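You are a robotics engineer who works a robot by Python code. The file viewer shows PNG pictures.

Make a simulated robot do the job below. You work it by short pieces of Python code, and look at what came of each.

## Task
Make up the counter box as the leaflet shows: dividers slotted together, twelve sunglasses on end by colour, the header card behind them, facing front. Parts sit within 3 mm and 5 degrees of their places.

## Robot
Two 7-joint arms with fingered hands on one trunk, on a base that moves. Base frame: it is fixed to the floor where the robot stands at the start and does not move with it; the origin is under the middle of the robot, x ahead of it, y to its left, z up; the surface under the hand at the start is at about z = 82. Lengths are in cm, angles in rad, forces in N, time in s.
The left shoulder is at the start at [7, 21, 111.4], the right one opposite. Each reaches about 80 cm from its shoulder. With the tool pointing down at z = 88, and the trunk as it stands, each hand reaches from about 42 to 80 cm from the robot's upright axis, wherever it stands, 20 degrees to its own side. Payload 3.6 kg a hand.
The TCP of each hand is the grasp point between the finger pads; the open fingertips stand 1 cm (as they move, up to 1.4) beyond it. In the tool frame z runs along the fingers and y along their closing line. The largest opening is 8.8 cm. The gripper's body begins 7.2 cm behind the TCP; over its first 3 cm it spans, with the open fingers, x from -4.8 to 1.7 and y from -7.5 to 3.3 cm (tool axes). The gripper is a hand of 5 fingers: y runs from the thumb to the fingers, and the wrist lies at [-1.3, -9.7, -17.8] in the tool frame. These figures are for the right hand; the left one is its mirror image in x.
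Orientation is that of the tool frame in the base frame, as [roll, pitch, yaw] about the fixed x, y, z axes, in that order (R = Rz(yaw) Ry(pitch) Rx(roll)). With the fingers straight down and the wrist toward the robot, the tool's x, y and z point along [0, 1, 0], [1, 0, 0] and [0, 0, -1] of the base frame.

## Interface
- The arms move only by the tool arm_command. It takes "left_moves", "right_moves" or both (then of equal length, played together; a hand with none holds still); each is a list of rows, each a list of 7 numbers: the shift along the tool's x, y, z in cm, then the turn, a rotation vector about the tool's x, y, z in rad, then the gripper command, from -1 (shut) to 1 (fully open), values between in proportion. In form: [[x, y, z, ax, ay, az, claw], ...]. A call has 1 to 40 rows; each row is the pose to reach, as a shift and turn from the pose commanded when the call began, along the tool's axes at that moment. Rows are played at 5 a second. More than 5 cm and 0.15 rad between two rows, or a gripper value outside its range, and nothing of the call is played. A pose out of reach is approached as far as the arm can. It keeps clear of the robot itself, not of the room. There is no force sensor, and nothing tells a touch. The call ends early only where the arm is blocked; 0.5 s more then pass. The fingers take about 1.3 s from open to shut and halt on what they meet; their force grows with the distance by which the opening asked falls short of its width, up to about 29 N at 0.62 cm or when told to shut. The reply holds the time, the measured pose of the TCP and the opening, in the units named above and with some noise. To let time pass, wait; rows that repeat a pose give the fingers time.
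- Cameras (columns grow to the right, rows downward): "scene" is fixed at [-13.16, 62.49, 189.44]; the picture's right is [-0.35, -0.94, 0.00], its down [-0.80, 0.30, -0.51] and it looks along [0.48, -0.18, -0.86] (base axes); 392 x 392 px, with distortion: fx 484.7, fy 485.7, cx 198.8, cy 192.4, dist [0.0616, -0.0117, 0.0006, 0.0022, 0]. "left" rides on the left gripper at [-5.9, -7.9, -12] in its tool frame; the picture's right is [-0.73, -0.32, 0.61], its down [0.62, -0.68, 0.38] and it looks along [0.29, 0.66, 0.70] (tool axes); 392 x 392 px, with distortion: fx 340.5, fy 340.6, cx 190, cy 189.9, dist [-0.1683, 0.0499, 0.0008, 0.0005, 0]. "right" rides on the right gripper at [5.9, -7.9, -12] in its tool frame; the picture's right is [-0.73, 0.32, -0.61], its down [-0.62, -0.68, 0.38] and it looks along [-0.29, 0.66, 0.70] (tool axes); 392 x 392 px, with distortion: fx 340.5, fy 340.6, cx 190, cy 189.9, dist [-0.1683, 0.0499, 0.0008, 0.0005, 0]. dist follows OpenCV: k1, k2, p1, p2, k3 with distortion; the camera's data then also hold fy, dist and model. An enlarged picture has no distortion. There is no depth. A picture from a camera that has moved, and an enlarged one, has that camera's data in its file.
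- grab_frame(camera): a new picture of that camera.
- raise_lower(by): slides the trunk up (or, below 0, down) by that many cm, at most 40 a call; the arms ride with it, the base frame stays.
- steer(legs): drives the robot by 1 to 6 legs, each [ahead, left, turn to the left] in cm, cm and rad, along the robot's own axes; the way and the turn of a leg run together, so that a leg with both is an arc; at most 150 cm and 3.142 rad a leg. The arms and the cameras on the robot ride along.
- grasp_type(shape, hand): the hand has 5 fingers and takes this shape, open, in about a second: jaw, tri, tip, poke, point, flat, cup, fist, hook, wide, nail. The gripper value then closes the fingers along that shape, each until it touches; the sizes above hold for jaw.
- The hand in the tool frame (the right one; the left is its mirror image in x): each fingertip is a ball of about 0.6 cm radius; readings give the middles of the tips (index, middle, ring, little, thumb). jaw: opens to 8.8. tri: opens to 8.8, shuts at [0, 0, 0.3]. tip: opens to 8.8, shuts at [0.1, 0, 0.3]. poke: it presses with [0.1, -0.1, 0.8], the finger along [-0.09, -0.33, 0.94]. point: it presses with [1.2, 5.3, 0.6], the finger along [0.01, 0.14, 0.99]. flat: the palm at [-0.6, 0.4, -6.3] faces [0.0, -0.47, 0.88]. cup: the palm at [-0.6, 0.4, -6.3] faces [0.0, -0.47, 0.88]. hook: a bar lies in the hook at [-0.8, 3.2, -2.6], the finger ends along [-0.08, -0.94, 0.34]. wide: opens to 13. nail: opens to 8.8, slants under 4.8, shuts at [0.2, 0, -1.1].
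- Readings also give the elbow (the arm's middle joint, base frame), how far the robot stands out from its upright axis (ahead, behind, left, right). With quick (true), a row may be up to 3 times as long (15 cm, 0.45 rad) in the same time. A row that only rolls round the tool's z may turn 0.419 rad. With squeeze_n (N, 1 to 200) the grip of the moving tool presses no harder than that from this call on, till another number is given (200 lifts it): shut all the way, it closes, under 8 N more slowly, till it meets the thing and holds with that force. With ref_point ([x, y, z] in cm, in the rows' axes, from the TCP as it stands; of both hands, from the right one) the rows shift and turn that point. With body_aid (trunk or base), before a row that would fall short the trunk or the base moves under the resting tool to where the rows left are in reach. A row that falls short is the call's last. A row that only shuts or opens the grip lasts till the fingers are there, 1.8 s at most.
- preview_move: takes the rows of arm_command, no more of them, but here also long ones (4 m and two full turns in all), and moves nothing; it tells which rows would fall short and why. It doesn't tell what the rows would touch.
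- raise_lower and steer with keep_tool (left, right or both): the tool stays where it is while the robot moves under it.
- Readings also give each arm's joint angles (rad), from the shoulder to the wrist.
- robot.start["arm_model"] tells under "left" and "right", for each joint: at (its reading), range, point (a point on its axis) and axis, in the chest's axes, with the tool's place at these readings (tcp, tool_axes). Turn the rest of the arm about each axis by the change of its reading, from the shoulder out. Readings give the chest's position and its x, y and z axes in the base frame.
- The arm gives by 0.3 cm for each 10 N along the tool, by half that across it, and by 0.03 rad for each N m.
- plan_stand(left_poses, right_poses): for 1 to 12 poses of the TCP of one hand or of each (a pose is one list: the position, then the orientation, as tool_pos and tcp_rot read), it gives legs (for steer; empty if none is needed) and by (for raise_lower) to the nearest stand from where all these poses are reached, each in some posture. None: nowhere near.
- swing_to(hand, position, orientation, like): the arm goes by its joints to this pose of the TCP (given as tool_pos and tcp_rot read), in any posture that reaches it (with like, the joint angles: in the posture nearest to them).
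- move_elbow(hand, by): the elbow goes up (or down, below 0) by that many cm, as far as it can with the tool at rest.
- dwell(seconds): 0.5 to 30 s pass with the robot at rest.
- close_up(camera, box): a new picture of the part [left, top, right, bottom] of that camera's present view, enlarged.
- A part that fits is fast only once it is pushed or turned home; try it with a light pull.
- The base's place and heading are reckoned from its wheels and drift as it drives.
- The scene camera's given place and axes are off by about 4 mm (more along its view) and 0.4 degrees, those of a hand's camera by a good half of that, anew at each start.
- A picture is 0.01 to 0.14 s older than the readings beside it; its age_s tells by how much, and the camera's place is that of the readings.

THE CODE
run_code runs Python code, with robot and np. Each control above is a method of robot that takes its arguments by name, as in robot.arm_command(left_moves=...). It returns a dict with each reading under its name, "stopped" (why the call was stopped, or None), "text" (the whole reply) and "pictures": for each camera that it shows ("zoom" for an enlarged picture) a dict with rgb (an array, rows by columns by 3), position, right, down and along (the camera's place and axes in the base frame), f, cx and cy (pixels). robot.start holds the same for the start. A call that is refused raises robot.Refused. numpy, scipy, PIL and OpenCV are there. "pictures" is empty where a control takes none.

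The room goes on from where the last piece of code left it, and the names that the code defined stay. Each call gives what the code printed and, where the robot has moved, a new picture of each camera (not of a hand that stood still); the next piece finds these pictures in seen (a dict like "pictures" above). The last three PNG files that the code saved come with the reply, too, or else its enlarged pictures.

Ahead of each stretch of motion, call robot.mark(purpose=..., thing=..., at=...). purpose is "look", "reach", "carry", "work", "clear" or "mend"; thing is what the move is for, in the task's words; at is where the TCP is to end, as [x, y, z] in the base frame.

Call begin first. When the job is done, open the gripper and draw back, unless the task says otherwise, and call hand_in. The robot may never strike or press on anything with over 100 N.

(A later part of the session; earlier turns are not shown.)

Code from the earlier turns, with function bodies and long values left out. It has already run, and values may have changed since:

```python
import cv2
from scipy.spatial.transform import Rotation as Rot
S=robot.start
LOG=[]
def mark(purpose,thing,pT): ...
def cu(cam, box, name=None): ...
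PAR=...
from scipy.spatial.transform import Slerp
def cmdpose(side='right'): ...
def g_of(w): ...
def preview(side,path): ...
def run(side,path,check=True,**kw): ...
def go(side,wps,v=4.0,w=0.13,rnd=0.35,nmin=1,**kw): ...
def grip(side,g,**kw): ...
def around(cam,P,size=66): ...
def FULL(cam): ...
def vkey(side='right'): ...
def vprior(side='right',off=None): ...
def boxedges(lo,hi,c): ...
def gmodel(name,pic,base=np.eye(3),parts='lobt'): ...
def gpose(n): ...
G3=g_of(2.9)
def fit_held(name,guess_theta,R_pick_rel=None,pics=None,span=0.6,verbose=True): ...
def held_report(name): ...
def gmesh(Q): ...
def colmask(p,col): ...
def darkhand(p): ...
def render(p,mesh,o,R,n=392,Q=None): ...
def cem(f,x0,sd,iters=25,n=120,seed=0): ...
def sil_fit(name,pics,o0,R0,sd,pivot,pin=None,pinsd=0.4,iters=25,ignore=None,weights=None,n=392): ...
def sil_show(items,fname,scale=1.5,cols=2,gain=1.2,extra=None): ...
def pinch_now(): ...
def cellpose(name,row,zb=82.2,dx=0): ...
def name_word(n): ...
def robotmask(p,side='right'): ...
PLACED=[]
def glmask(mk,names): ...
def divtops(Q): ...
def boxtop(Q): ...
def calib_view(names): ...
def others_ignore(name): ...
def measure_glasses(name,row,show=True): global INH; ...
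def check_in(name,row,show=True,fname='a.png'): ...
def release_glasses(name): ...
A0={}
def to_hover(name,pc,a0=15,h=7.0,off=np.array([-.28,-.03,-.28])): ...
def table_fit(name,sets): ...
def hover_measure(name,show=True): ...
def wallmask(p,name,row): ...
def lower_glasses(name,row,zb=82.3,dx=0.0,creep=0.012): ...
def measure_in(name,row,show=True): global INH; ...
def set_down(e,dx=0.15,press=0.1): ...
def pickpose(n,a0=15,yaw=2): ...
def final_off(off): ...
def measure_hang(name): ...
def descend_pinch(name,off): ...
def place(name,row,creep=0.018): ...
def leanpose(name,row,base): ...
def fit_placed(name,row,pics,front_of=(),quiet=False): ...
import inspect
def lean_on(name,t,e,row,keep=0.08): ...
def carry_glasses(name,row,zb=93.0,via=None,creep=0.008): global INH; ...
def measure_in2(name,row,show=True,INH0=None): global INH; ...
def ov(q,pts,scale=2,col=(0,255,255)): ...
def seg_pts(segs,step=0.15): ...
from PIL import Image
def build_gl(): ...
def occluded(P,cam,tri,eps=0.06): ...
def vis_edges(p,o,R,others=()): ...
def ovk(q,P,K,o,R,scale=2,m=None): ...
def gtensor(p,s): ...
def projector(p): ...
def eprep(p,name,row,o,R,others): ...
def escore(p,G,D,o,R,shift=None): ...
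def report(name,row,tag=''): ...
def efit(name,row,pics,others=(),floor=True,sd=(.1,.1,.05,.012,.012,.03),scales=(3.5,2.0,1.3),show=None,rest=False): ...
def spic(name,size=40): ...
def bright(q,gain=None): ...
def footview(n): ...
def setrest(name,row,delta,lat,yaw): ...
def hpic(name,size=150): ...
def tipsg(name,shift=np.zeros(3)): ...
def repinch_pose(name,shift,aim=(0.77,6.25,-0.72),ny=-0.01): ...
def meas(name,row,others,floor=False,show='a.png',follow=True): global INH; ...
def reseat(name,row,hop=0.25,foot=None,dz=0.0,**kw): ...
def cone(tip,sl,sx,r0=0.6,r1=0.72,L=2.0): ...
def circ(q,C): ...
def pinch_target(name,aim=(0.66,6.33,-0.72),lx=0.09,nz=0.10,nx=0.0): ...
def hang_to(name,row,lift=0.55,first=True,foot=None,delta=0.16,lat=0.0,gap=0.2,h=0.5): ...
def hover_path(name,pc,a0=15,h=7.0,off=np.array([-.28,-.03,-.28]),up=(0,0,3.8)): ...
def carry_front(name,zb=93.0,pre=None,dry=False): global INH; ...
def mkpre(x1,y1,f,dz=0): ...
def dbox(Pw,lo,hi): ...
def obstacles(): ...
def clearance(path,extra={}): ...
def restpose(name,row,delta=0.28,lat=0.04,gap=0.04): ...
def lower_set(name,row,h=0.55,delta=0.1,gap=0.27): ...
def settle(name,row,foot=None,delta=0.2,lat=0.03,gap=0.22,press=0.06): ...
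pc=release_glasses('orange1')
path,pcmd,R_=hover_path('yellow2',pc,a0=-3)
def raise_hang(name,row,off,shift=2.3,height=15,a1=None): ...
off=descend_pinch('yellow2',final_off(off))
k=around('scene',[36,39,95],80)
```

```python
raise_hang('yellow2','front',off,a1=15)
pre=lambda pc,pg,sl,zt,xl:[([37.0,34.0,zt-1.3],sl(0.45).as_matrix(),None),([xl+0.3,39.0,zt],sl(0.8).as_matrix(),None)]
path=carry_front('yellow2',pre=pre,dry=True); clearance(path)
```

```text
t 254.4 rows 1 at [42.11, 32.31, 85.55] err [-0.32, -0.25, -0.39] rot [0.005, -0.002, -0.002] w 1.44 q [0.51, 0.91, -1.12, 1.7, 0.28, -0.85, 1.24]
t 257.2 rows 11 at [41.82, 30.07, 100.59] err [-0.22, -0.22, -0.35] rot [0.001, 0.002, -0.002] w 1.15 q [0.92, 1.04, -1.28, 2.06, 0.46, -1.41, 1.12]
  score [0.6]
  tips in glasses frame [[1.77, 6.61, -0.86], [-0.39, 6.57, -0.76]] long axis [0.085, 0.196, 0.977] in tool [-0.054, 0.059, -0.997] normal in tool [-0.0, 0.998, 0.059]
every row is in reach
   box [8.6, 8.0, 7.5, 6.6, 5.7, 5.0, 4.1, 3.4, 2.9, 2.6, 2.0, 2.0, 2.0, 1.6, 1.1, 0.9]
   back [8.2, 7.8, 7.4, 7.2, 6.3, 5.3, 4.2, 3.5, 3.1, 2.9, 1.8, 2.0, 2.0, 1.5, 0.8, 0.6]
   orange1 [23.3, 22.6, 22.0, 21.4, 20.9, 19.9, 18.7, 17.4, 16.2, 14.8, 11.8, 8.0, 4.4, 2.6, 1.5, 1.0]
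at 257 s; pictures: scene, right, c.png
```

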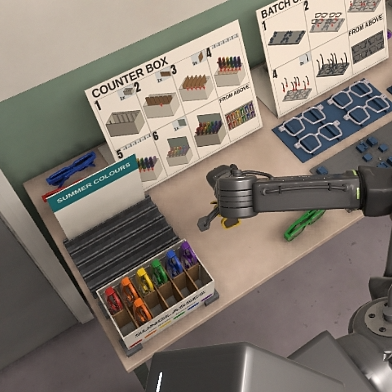

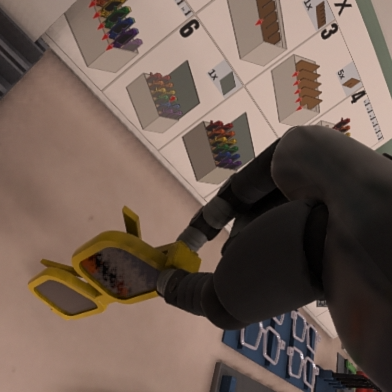

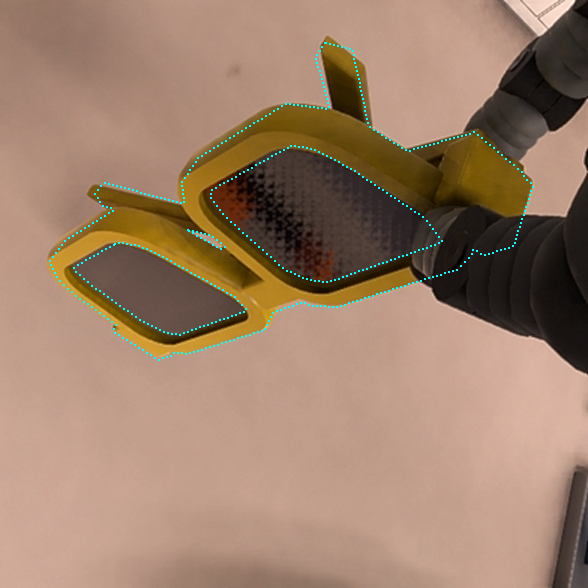

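```python
src=inspect.getsource(carry_front).replace('-0.008,0]','-0.03,0]'); exec(src)
carry_front('yellow2',pre=pre); measure_glasses('yellow2','front')
```

```text
t 260.8 rows 16 at [34.03, 53.11, 106.83] err [-0.18, -0.04, -0.3] rot [0.002, 0.004, -0.0] w 0.93 q [1.11, 0.83, -1.3, 2.04, 1.57, -0.98, -0.5]
  view [0.045, -0.052, -0.179, -0.001, 0.004, -0.001] 3
  scores [0.66] [0.67, 0.48] lower end error [-0.01  0.04 10.8 ] turn [0.003, -0.017, 0.003]
  tips in glasses frame [[1.78, 6.43, -0.74], [-0.12, 6.41, -0.73]] long axis [-0.017, -0.003, 1.0] in tool [-0.001, 0.067, -0.998] normal in tool [0.001, 0.998, 0.067]
at 261 s; pictures: scene, right, a.png
```

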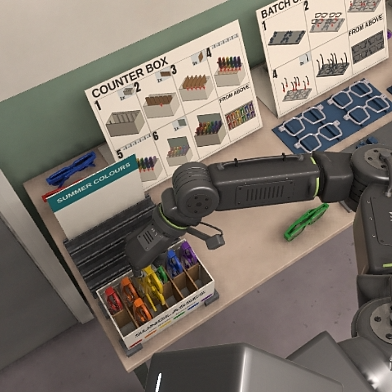

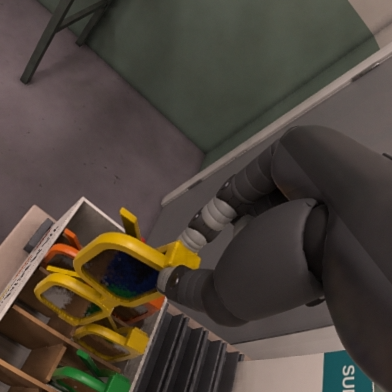

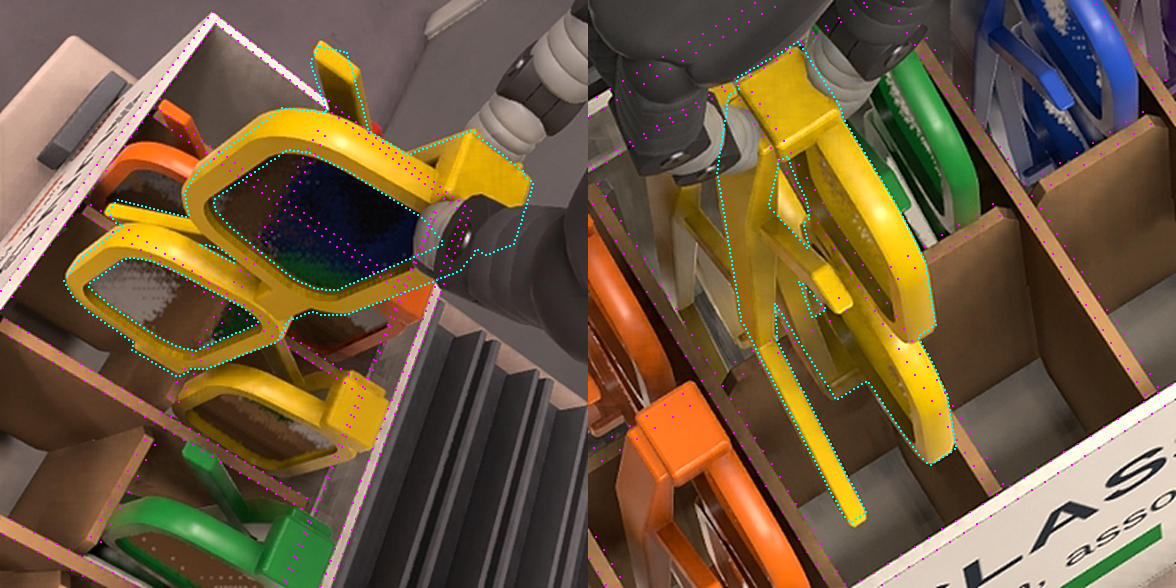

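```python
lower_set('yellow2','front',delta=0.15,gap=0.27)
f,t,x=meas('yellow2','front',['orange1'],floor=False,show='b.png'); Image.fromarray(footview('yellow2')).save('a.png')
```

```text
t 263.2 rows 10 at [33.8, 53.12, 96.42] err [-0.24, -0.12, -0.38] rot [0.0, 0.005, 0.003] w 0.93 q [0.94, 0.78, -1.41, 1.9, 1.44, -0.8, -0.65]
  view [-0.096, -0.073, -0.109, -0.002, 0.001, 0.001] 3
yellow2  foot [0.27 0.14 0.64] top [-0.4   0.06  0.66] centre [-0.08  0.09  0.61] |0.62| turn [ 0.3 -2.9  0.3] tot 2.9 gap 0.28 score 0.59 view [-0.02 -0.07 -0.05]
  tips [[1.78, 6.31, -0.85], [-0.12, 6.31, -0.85]] normal in tool [0.003, 0.998, 0.059] long in tool [0.013, 0.059, -0.998]
at 263 s; pictures: scene, right, b.png, a.png
```

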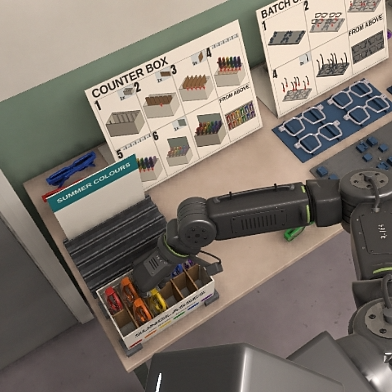

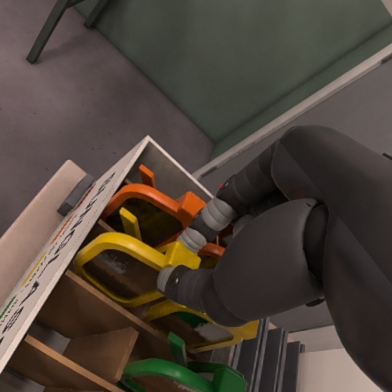

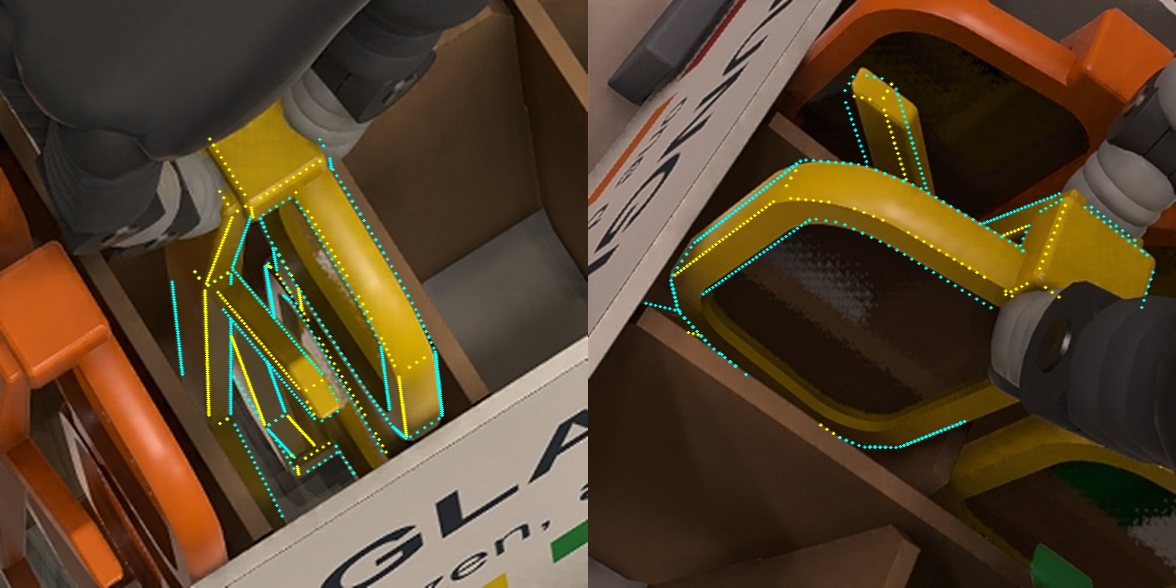

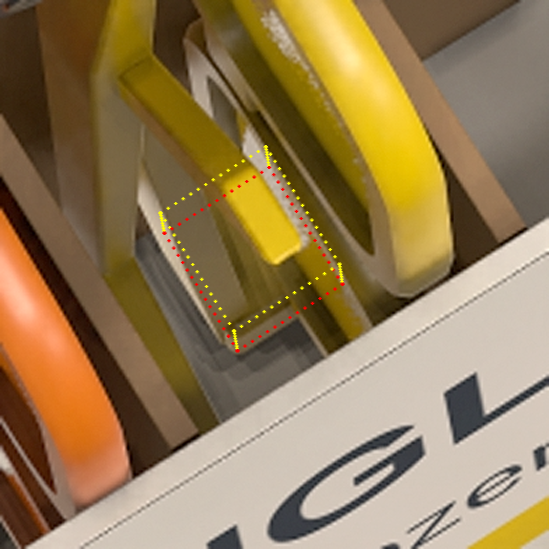

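```python
def release_glasses(name,w=2.05):
    pc,Rc,_=cmdpose(); mark('clear',name_word(name)+' sunglasses',pc+[0,0,4]); grip('right',g_of(w))
    if name not in PLACED: PLACED.append(name)
    return pc
settle('yellow2','front',foot=(0.27,0.17),lat=0.0)
f,t,x=meas('yellow2','front',['orange1'],floor=True,show=None); a=footview('yellow2')
assert abs(f[1])<0.2 and -0.1<f[0]<0.36 and abs(x[2])<0.035 and abs(t[1])<0.25
pc=release_glasses('yellow2')
out,ims=efit('yellow2','front',[spic('yellow2'),hpic('yellow2')],others=['orange1'],sd=(.2,.1,.05,.012,.02,.03),rest=True,show='b.png'); Image.fromarray(np.hstack([a,footview('yellow2')])).save('a.png')
path,pcmd,R_=hover_path('green2',pc); print(preview('right',path+[(pcmd,R_,G3)]))
```

```text
move [ 0.01 -0.06 -0.64] [-0.01  0.01 -0.01]
t 264.2 rows 3 at [33.83, 53.09, 95.76] err [-0.22, -0.08, -0.34] rot [0.009, -0.003, -0.001] w 0.93 q [0.93, 0.78, -1.41, 1.89, 1.43, -0.79, -0.65]
  view [-0.08, -0.08, 0.003, -0.001, 0.001, -0.001] 2
yellow2  foot [0.2  0.11 0.  ] top [-0.36  0.01  0.02] centre [-0.09  0.06 -0.02] |0.11| turn [ 0.4 -2.4 -0.4] tot 2.5 gap 0.25 score 0.60 view [-0.06 -0.01  0.04]
  tips [[1.81, 6.43, -0.79], [-0.09, 6.44, -0.78]] normal in tool [-0.001, 0.998, 0.055] long in tool [0.005, 0.055, -0.998]
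t 265.8 rows 1 at [33.76, 53.08, 95.76] err [-0.29, -0.09, -0.34] rot [0.009, -0.003, -0.001] w 2.11 q [0.93, 0.78, -1.41, 1.88, 1.43, -0.79, -0.65]
yellow2  foot [0.2  0.13 0.  ] top [-0.61  0.06  0.02] centre [-0.22  0.1  -0.04] |0.24| turn [ 0.3 -3.5 -0.3] tot 3.5 gap 0.07 score 0.61 view [-0.01 -0.02  0.03]
every row is in reach
at 266 s; pictures: scene, right, b.png, a.png
```

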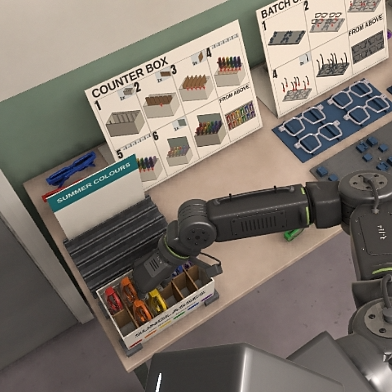

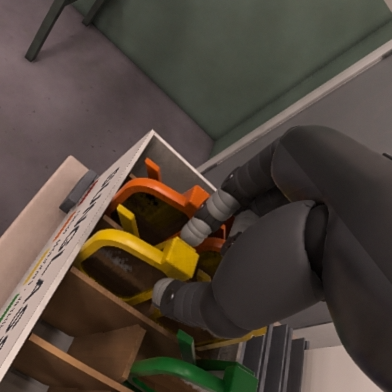

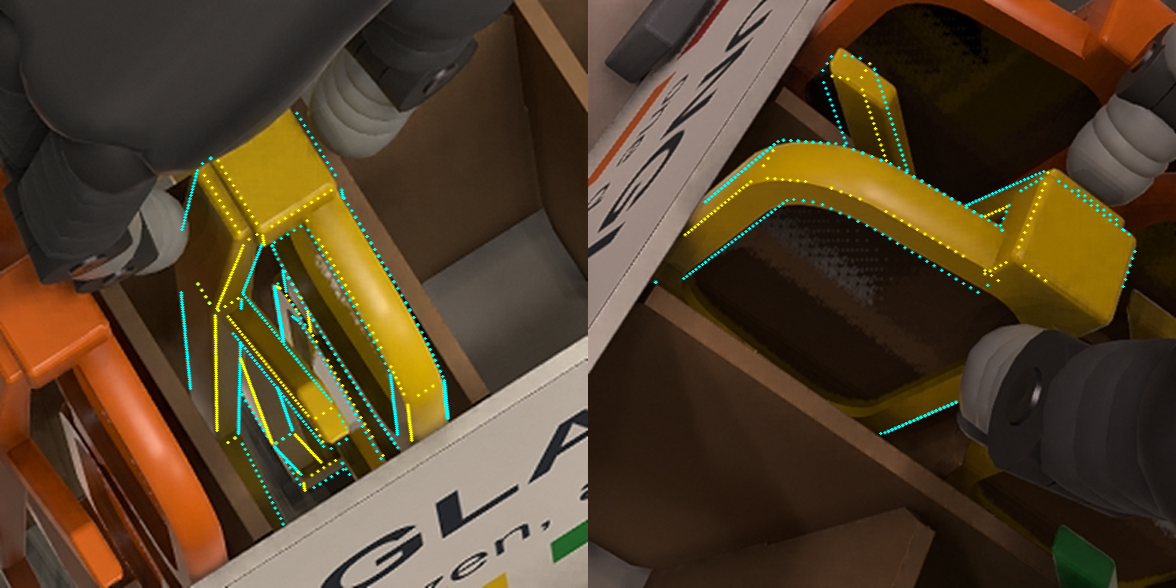

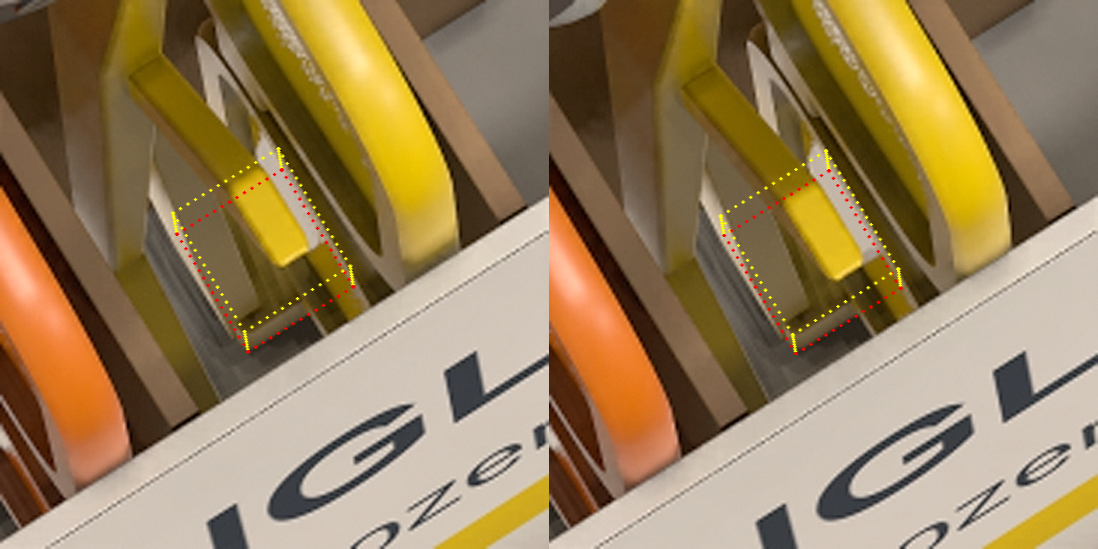

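```python
mark('reach','green sunglasses',pcmd); run('right',path)
off=hover_measure('green2')
off=descend_pinch('green2',final_off(off))
```

```text
t 270.2 rows 15 at [31.94, 19.78, 91.86] err [-0.01, -0.21, -0.62] rot [0.002, -0.001, 0.0] w 2.96 q [0.43, 1.44, -1.21, 2.08, 0.14, -0.76, 1.14]
  off [-0.19 -0.06 -0.44]
t 271.7 rows 6 at [32.06, 18.0, 85.3] err [-0.2, -0.06, -0.42] rot [0.002, -0.001, 0.002] w 2.96 q [0.4, 1.31, -1.3, 1.83, -0.03, -0.63, 1.26]
  tips in glasses frame [[2.69, 5.96, -0.83], [-1.38, 5.95, -0.68]]
  off [-0.41 -0.1  -0.37]
at 272 s; pictures: scene, right, b.png
```

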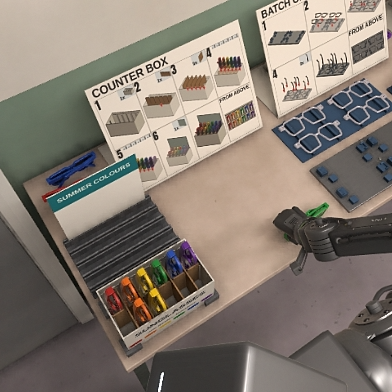

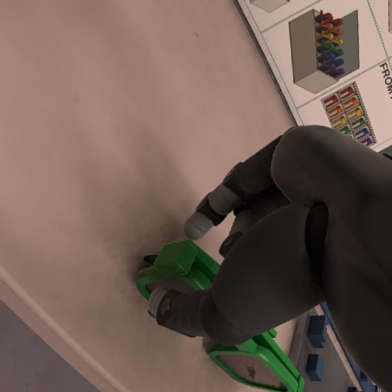

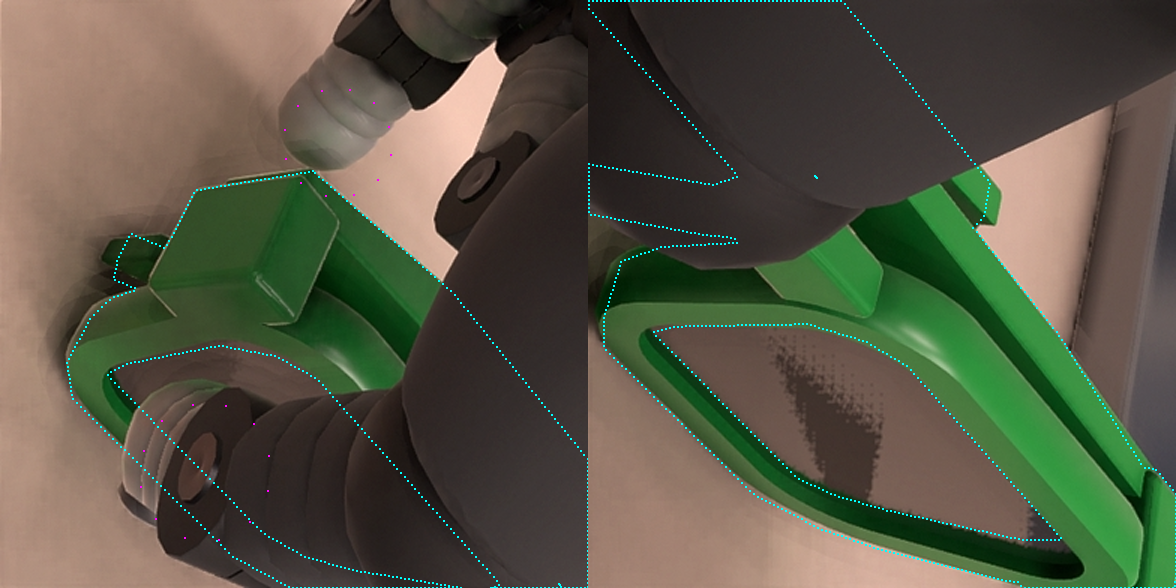

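```python
raise_hang('green2','front',off)
pre=lambda pc,pg,sl,zt,xl:[([33.3,30.0,zt-2.0],sl(0.5).as_matrix(),None),([xl+0.2,39.0,zt],sl(0.85).as_matrix(),None)]
path=carry_front('green2',pre=pre,dry=True); clearance(path)
```

```text
t 273.0 rows 1 at [32.05, 18.0, 85.31] err [-0.21, -0.06, -0.41] rot [0.002, -0.001, 0.002] w 1.54 q [0.4, 1.31, -1.3, 1.84, -0.03, -0.64, 1.26]
t 275.7 rows 11 at [32.21, 15.68, 100.27] err [-0.27, -0.1, -0.45] rot [0.002, -0.001, 0.0] w 1.48 q [0.54, 1.68, -1.15, 2.17, 0.45, -0.66, 0.95]
  score [0.65]
  tips in glasses frame [[2.01, 6.18, -0.9], [-0.58, 6.1, -0.88]] long axis [0.046, 0.221, 0.974] in tool [-0.046, 0.077, -0.996] normal in tool [-0.001, 0.997, 0.077]
every row is in reach
   box [22.1, 20.1, 17.9, 15.0, 12.1, 9.4, 7.0, 4.8, 3.3, 2.2, 2.1, 2.0, 1.5, 1.0, 0.9]
   back [22.0, 19.7, 17.4, 15.4, 13.1, 10.5, 8.3, 6.2, 4.2, 2.4, 2.0, 2.0, 1.4, 0.8, 0.6]
   orange1 [36.3, 33.9, 31.4, 29.0, 26.8, 24.5, 21.9, 19.4, 17.0, 14.3, 10.8, 7.6, 6.0, 5.0, 4.6]
   yellow2 [32.8, 30.4, 27.9, 25.5, 23.4, 21.0, 18.4, 15.9, 13.5, 10.8, 7.3, 4.1, 2.5, 1.5, 1.1]
at 276 s; pictures: scene, right, c.png
```

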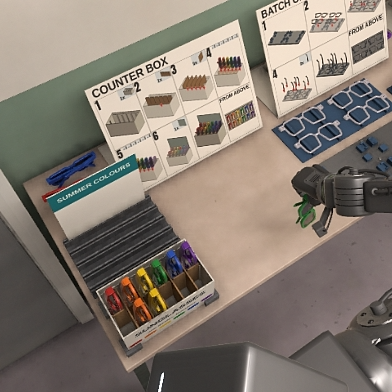

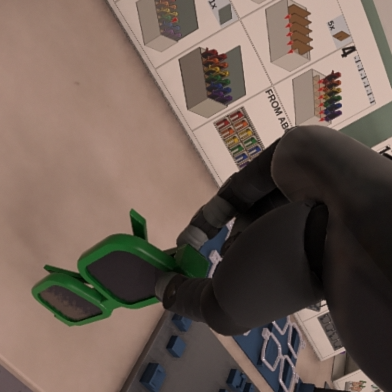

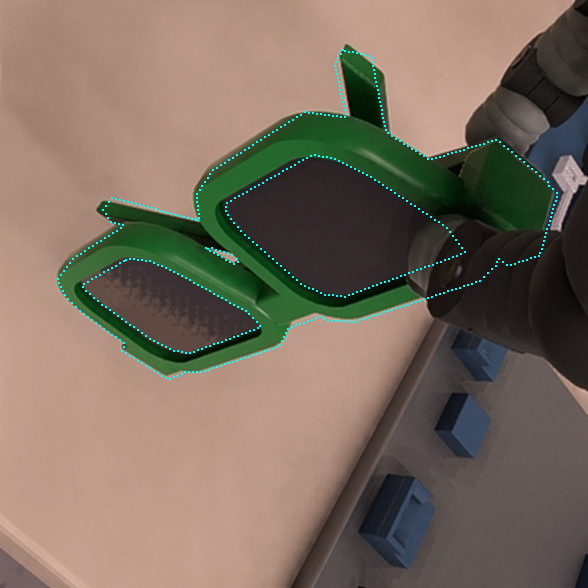

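```python
carry_front('green2',pre=pre); measure_glasses('green2','front')
```

```text
t 280.0 rows 15 at [34.06, 49.42, 106.44] err [-0.02, -0.21, -0.25] rot [0.001, -0.001, -0.004] w 1.17 q [0.87, 0.88, -1.02, 2.05, 1.57, -1.12, -0.62]
  view [0.147, -0.156, 0.019, -0.002, -0.001, -0.002] 3
  scores [0.64] [0.63, 0.5] lower end error [ 0.26  0.   10.64] turn [0.003, -0.021, -0.001]
  tips in glasses frame [[1.82, 6.41, -0.87], [-0.42, 6.36, -0.89]] long axis [-0.021, -0.003, 1.0] in tool [0.004, 0.074, -0.997] normal in tool [-0.001, 0.997, 0.074]
at 280 s; pictures: scene, right, a.png
```

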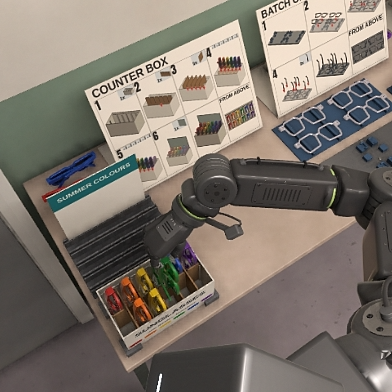

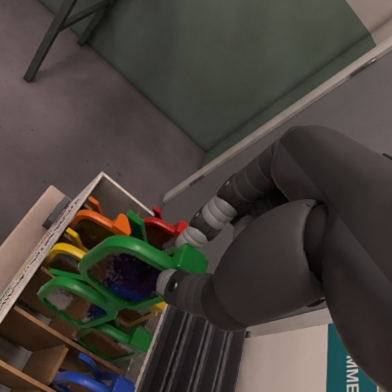

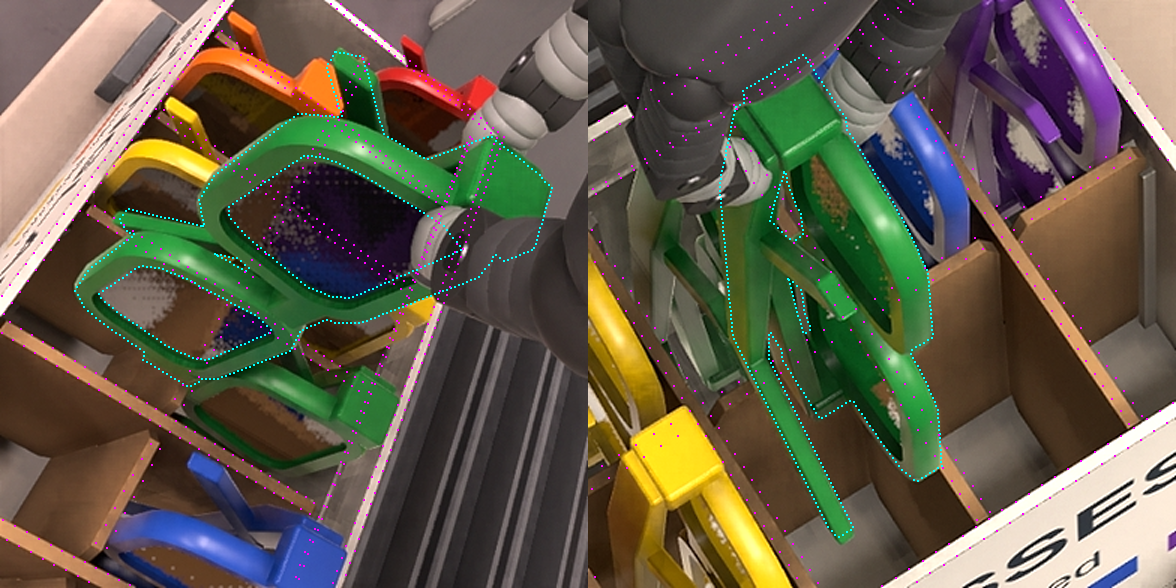

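```python
lower_set('green2','front',delta=0.12,gap=0.27)
f,t,x=meas('green2','front',['yellow2'],floor=False,show='b.png'); Image.fromarray(footview('green2')).save('a.png')
```

```text
t 282.2 rows 9 at [33.58, 49.44, 96.14] err [-0.3, -0.13, -0.42] rot [0.0, -0.001, -0.0] w 1.17 q [0.7, 0.83, -1.1, 1.9, 1.45, -0.96, -0.8]
  view [-0.157, -0.101, -0.067, -0.002, 0.002, 0.0] 2
green2   foot [ 0.16 -0.01  0.45] top [-0.22 -0.01  0.46] centre [-0.04 -0.02  0.43] |0.43| turn [ 0.  -1.6  0.6] tot 1.7 gap 0.36 score 0.53 view [-0.07 -0.04  0.1 ]
  tips [[1.84, 6.39, -1.22], [-0.4, 6.34, -1.25]] normal in tool [0.005, 0.997, 0.074] long in tool [0.003, 0.074, -0.997]
at 282 s; pictures: scene, right, b.png, a.png
```

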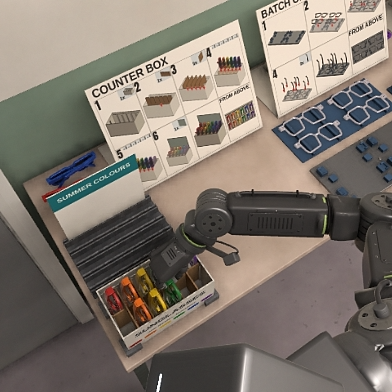

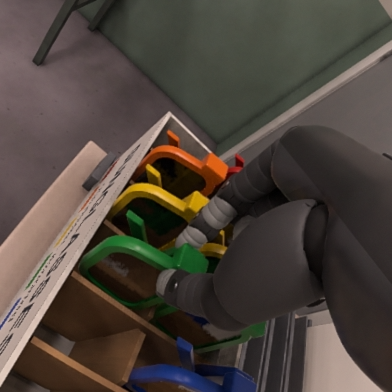

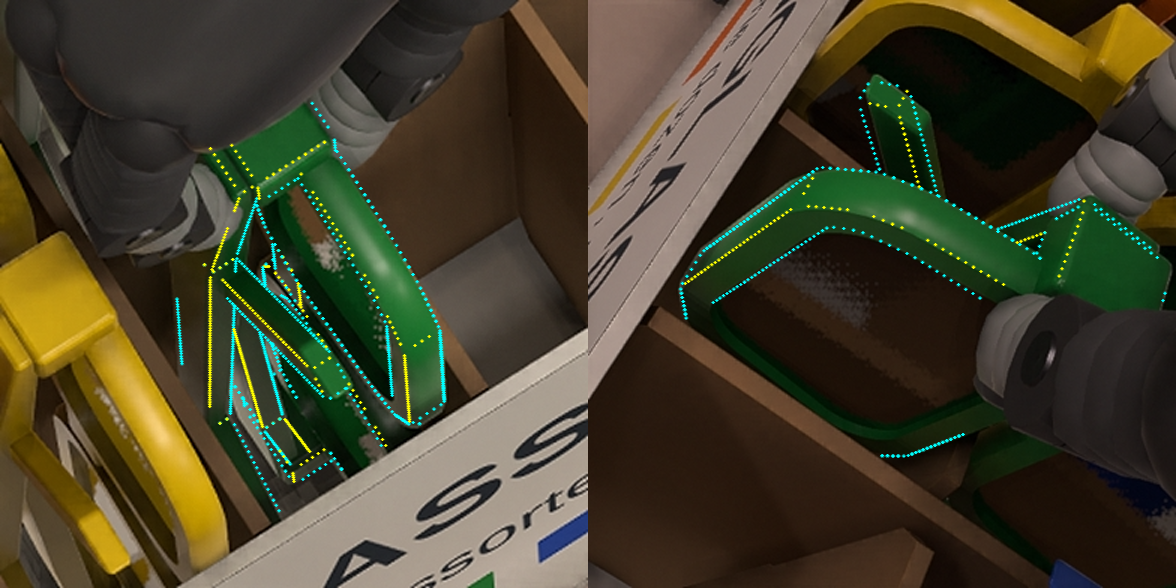

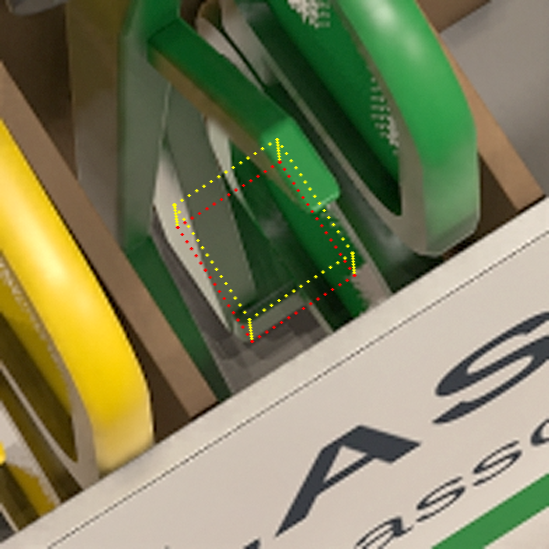

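```python
settle('green2','front',foot=(0.2,0.05),lat=0.02,gap=0.25,press=0.1)
f,t,x=meas('green2','front',['yellow2'],floor=True,show=None); a=footview('green2')
assert abs(f[1])<0.2 and -0.1<f[0]<0.36 and abs(x[2])<0.035 and abs(t[1])<0.25
pc=release_glasses('green2')
out,ims=efit('green2','front',[spic('green2'),hpic('green2')],others=['yellow2'],sd=(.2,.1,.05,.012,.02,.03),rest=True,show='b.png'); Image.fromarray(np.hstack([a,footview('green2')])).save('a.png')
```

```text
move [-0.14  0.04 -0.45] [-0.01 -0.01 -0.01]
t 283.2 rows 3 at [33.53, 49.54, 95.58] err [-0.2, -0.08, -0.43] rot [0.0, 0.003, 0.001] w 1.17 q [0.69, 0.83, -1.1, 1.9, 1.43, -0.95, -0.79]
  view [0.024, -0.086, 0.013, -0.001, -0.0, -0.0] 1
green2   foot [ 0.03 -0.07  0.  ] top [-0.4  -0.01  0.02] centre [-0.2  -0.05 -0.02] |0.21| turn [-0.3 -1.9  0.5] tot 1.9 gap 0.18 score 0.56 view [-0.11 -0.12  0.1 ]
  tips [[1.9, 6.37, -0.98], [-0.34, 6.31, -1.03]] normal in tool [0.013, 0.997, 0.075] long in tool [-0.003, 0.075, -0.997]
t 284.6 rows 1 at [33.54, 49.54, 95.58] err [-0.19, -0.08, -0.43] rot [0.0, 0.003, 0.001] w 2.08 q [0.69, 0.83, -1.1, 1.9, 1.43, -0.95, -0.79]
green2   foot [ 0.08 -0.09  0.  ] top [-0.54 -0.05  0.02] centre [-0.24 -0.08 -0.03] |0.26| turn [-0.2 -2.7  0.5] tot 2.7 gap 0.10 score 0.56 view [-0.11 -0.09  0.01]
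at 285 s; pictures: scene, right, b.png, a.png
```

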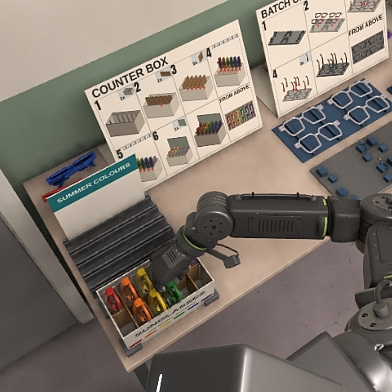

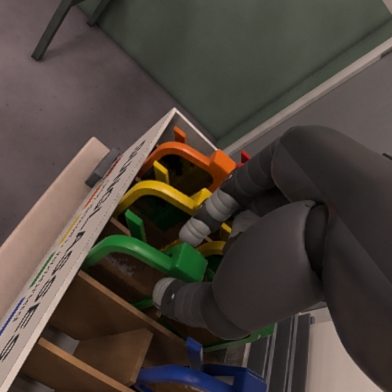

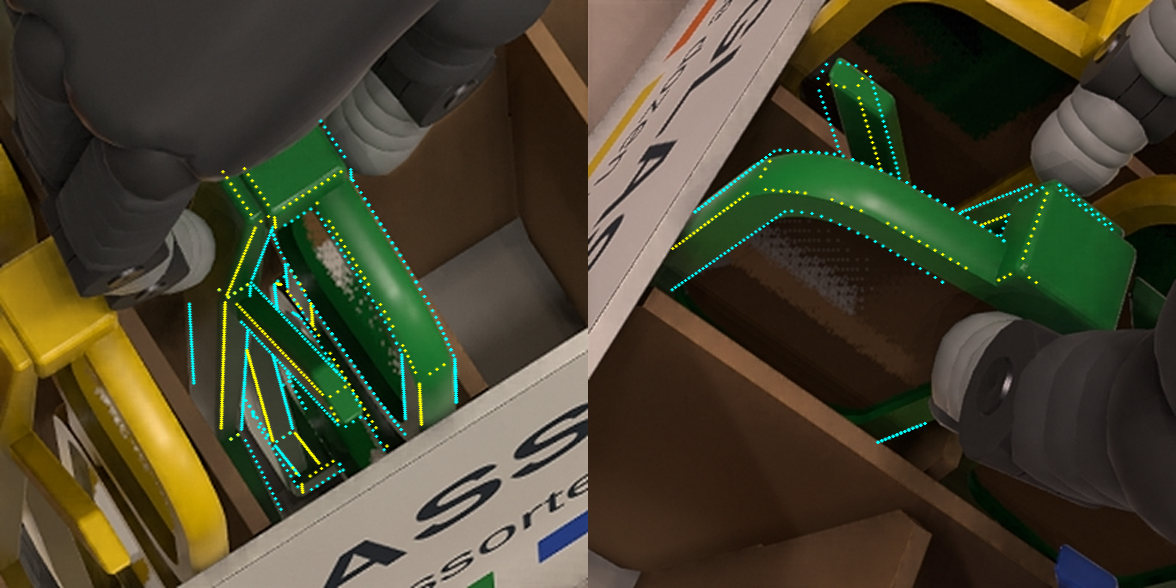

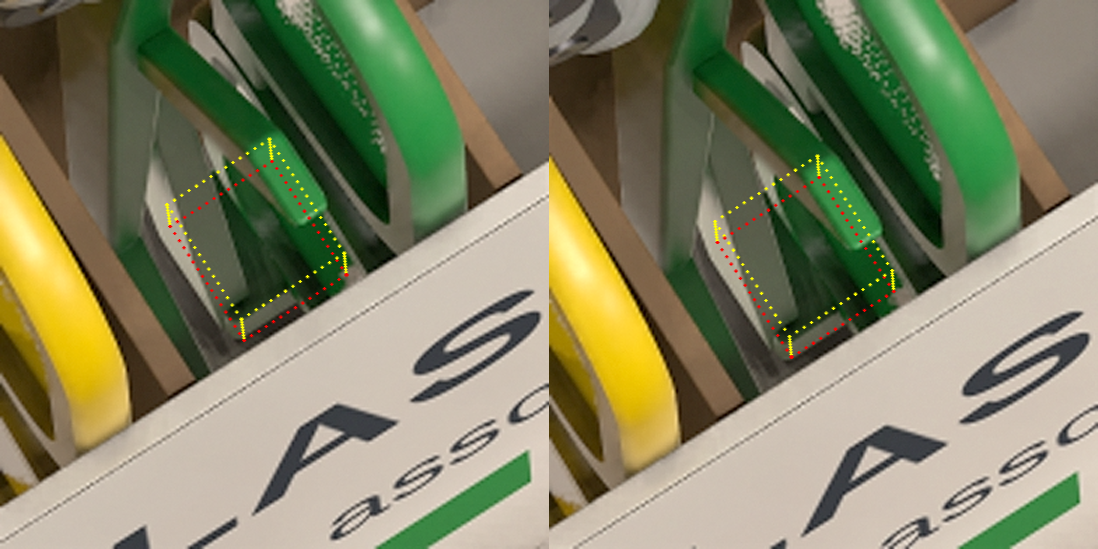

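```python
a=cu('scene',[10,110,170,270]); b=cu('scene',[25,140,105,220]); 
Image.fromarray(np.hstack([cv2.resize(a['rgb'],None,fx=2,fy=2,interpolation=cv2.INTER_CUBIC),cv2.resize(b['rgb'],None,fx=2,fy=2,interpolation=cv2.INTER_CUBIC)])).save('a.png')
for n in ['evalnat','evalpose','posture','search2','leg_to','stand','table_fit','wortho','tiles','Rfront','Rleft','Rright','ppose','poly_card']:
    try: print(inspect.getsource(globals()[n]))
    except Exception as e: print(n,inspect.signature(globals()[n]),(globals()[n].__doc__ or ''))
print(robot.start['arm_model']['right'])
```

```text
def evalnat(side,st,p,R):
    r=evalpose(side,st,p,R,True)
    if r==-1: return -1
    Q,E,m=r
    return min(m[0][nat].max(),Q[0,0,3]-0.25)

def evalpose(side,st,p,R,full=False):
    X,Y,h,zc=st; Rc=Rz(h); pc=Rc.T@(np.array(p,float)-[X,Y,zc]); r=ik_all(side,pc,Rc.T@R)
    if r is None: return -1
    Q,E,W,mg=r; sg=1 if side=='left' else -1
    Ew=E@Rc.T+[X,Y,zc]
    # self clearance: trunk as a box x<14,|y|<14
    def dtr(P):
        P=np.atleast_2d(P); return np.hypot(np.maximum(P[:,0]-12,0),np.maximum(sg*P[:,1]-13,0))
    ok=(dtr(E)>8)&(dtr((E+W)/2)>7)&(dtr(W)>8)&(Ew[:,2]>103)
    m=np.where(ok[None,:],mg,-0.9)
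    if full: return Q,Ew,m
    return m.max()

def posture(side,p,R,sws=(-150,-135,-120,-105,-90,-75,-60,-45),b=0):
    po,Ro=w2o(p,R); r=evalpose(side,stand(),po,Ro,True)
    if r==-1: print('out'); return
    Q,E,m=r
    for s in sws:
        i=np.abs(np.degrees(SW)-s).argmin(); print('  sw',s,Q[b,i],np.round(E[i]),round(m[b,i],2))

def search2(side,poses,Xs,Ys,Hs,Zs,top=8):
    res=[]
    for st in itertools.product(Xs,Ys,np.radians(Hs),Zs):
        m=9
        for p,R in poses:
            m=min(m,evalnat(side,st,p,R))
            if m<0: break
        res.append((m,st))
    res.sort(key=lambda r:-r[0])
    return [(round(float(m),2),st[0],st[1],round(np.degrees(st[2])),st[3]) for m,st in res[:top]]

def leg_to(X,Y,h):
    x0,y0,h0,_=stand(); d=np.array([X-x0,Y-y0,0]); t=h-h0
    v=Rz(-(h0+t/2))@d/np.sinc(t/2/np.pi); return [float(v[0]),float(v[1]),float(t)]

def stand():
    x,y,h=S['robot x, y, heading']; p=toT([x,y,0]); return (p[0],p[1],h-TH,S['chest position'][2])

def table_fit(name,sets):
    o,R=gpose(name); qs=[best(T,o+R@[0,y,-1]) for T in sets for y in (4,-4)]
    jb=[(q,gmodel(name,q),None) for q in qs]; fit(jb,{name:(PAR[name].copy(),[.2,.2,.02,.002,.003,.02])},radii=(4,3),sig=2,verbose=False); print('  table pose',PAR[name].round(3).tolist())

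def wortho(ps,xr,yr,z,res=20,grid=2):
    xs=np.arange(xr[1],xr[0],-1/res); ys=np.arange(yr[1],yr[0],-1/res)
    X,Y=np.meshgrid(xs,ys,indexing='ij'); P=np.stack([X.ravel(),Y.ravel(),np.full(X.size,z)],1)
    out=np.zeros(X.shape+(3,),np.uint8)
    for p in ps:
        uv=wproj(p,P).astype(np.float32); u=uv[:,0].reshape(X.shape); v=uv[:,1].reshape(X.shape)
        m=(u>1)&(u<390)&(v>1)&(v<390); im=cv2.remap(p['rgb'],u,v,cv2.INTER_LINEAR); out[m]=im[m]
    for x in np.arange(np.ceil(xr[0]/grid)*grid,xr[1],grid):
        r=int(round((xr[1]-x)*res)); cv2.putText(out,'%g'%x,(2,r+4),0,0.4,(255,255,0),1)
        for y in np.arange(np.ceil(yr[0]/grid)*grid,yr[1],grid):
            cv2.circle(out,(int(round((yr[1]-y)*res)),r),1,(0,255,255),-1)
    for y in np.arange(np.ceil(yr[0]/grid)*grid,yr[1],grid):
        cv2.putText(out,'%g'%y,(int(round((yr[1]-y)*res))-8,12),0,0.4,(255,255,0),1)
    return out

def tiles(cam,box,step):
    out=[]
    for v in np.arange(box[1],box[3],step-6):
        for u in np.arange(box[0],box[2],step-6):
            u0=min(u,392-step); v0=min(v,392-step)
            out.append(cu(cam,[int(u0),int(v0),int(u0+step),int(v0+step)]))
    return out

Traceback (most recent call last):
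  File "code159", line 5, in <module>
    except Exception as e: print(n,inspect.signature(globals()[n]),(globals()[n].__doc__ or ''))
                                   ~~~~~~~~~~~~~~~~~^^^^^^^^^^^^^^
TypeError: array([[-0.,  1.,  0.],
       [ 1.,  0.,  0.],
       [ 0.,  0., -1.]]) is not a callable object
at 285 s; pictures: a.png
```

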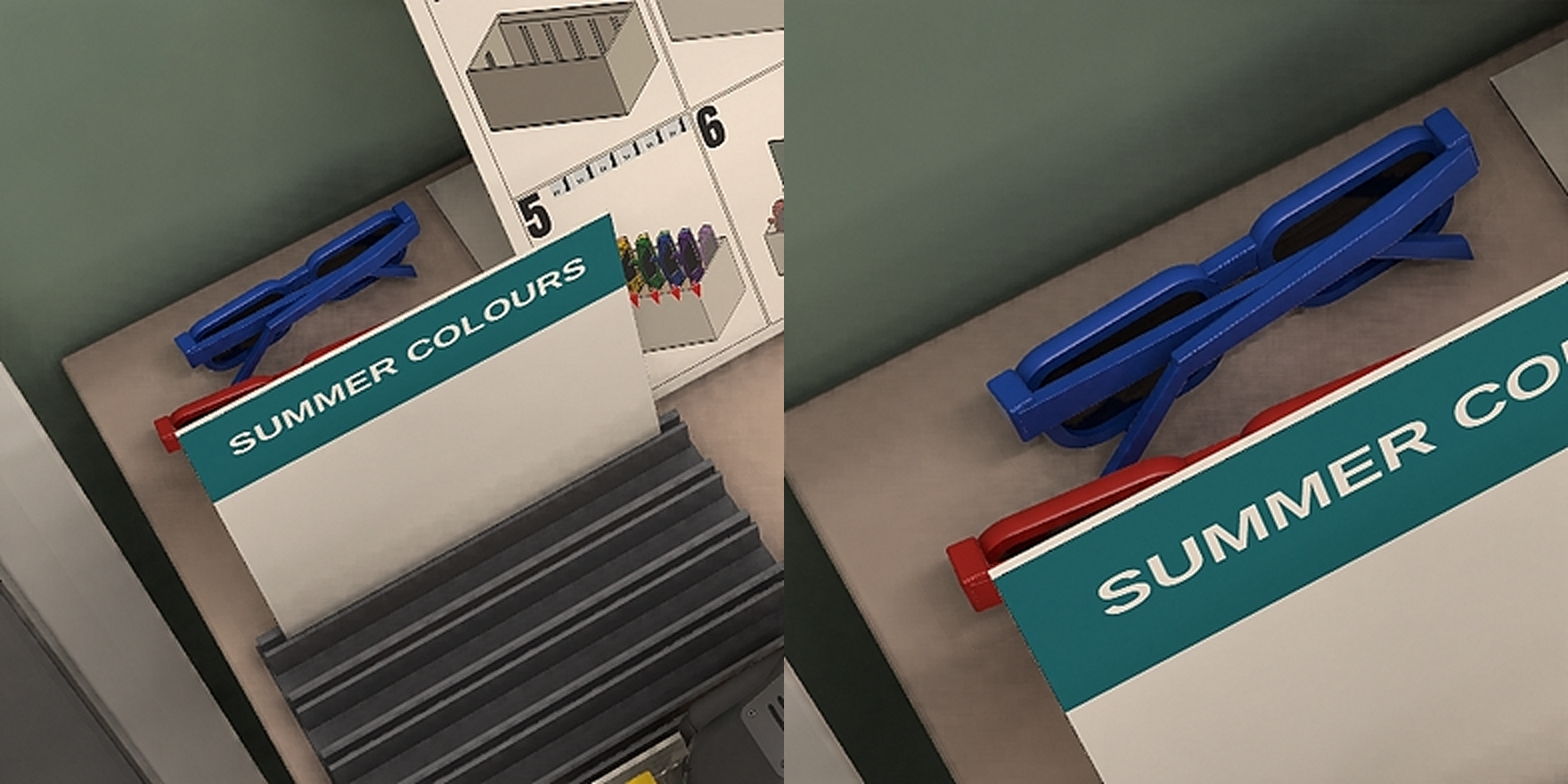

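```python
L=FULL('left'); Rr=FULL('right'); Sc=FULL('scene')
up=lambda q,s=1.6:cv2.resize(q['rgb'],None,fx=s,fy=s,interpolation=cv2.INTER_CUBIC)
Image.fromarray(np.hstack([up(L),up(Rr),up(Sc)])).save('a.png')
so=np.array([r['stands out'] for r in LOG if 'stands out' in r]); print(so.min(0),so[0],so[-1])
print(robot.start['arm_model']['right']); print(robot.start['text'][:1500])
print([k for k in PAR if not k[1:].isdigit()])
```

```text
[41.9 26.7 56.  29.4] [53.6 26.7 56.  30.8] [46.8 26.7 56.2 49.2]
{'at': [2.29982, 0.22602, -1.73922, 1.71444, 1.62961, -1.41023, 1.47847], 'range': [[-1.15192, 2.96706], [-0.40143, 2.56563], [-2.56563, 2.56563], [0.03491, 2.51327], [-2.86234, 2.86234], [-1.41372, 1.41372], [-3.00197, 3.00197]], 'point': [[6.81, -14.42, 0.0], [6.81, -21.21, -0.01], [13.49, -23.29, 5.97], [29.88, -25.32, 20.0], [33.67, -16.41, 21.24], [37.02, 3.06, 19.87], [40.35, 3.07, 15.49]], 'axis': [[0.0, -1.0, -0.0017], [0.6674, 0.0012, -0.7447], [0.7258, -0.2251, 0.6501], [-0.63, 0.162, 0.7595], [0.1695, 0.9831, -0.0691], [0.7936, -0.0946, 0.6011], [0.604, 0.0024, -0.797]], 'slides': [False, False, False, False, False, False, False], 'tcp': [46.76, 4.37, 2.12], 'tool_axes': [[0.0005, 1.0, 0.0034], [1.0, -0.0005, 0.0027], [0.0027, 0.0034, -1.0]]}
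clock: 0.0
left_tool_pos: [34.35, 45.37, 117.91]
left_tcp_rot: [-3.139, 0.001, 1.573]
left_width: 8.78
left_shape: jaw
left_fingertips: [[-0.5, 4.89, 0.13], [0.88, 4.97, 0.3], [2.36, 5.02, -0.03], [3.61, 4.79, -1.57], [-0.01, -5.01, 0.17]]
left_joint angles: [0.888, 2.007, -0.293, 1.909, 1.965, -1.41, 0.188]
left_elbow: [-0.65, 48.99, 121.59]
right_tool_pos: [47.21, 4.76, 113.31]
right_tcp_rot: [3.141, -0.001, 1.57]
right_width: 8.76
right_shape: jaw
right_fingertips: [[0.53, 4.91, 0.15], [-0.91, 4.99, 0.22], [-2.26, 4.99, 0.04], [-3.63, 4.79, -1.54], [0.06, -5.03, 0.09]]
right_joint angles: [2.3, 0.225, -1.738, 1.714, 1.63, -1.41, 1.478]
right_elbow: [30.24, -24.82, 131.31]
trunk travel left (down, up): [-65.0, 29.0]
robot x, y, heading: [-0.01, -0.1, -0.003]
stands out: [53.5, 26.7, 56.2, 30.6]
chest position: [0.19, 0.18, 111.42]
chest axes: [[1.0, 0.0, -0.0017], [0.0, 1.0, -0.0017], [0.0017, 0.0017, 1.0]]
['m_scene', 'm_left', 'm_right', 'box', 'rib', 'iw', 'short', 'long', 'card', 'th', 'thc', 'L', 'K', 'vr4', 'vr1', 'vr5', 'Lh', 'vr8', 'srib', 'vr9', 'vr10', 'vr11', 's1h', 'vr15', 'vr16', 'bp', 's2h', 'vr21', '_s', 'vr22', 's3h', 'vr27', 'vr28', 's4h', 'vr33', 'vr34', 's5h', 'vr39', 'vr40', 'vr44', 'gblk', 'gth', 'glens', 'gout', 'gtem', 'red1', 'orange2', 'purple2', 'green2', 'orange1', 'yellow2', 'green1', 'yellow1', 'blue1', 'blueB', 'redB', 'vl0', 'vr45', 'vr48', '_a', 'gtip', 'vr49', 'vr50', 'vr52', 'vr53', 'vr55', 'vr56', 'vr57', 'vr60', 'vr61', 'vr63', 'vr64', 'vr65', 'vr68', 'vr69', 'vr72', 'vr73', 'vr74', 'vr77', 'vr78', 'vr80', 'vr81', 'vr82', 'vr83', 'tmp', 'vr84', 'vr86', 'vr87', 'vr89', 'vr90', 'vr91', 'vr92', 'vr93', 'vr94', 'vr95', 'vr96', 'vr97', 'vr98', 'vr100', 'vr101', 'vr102', 'vr103', 'vr104', 'vr105', 'vr106', 'vr108', 'vr109', 'vr110', 'vr111',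 'vr112', 'vr113', 'vr114', 'vr116', 'vr117', 'vr119', 'vr120', 'vr121', 'vr122', 'vr124', 'vr125', 'vr128', 'vr129', 'vr130', 'vr131', 'vr133', 'vr134', 'vr136', 'vr137', 'vr138', 'vr139']
at 285 s; pictures: a.png
```

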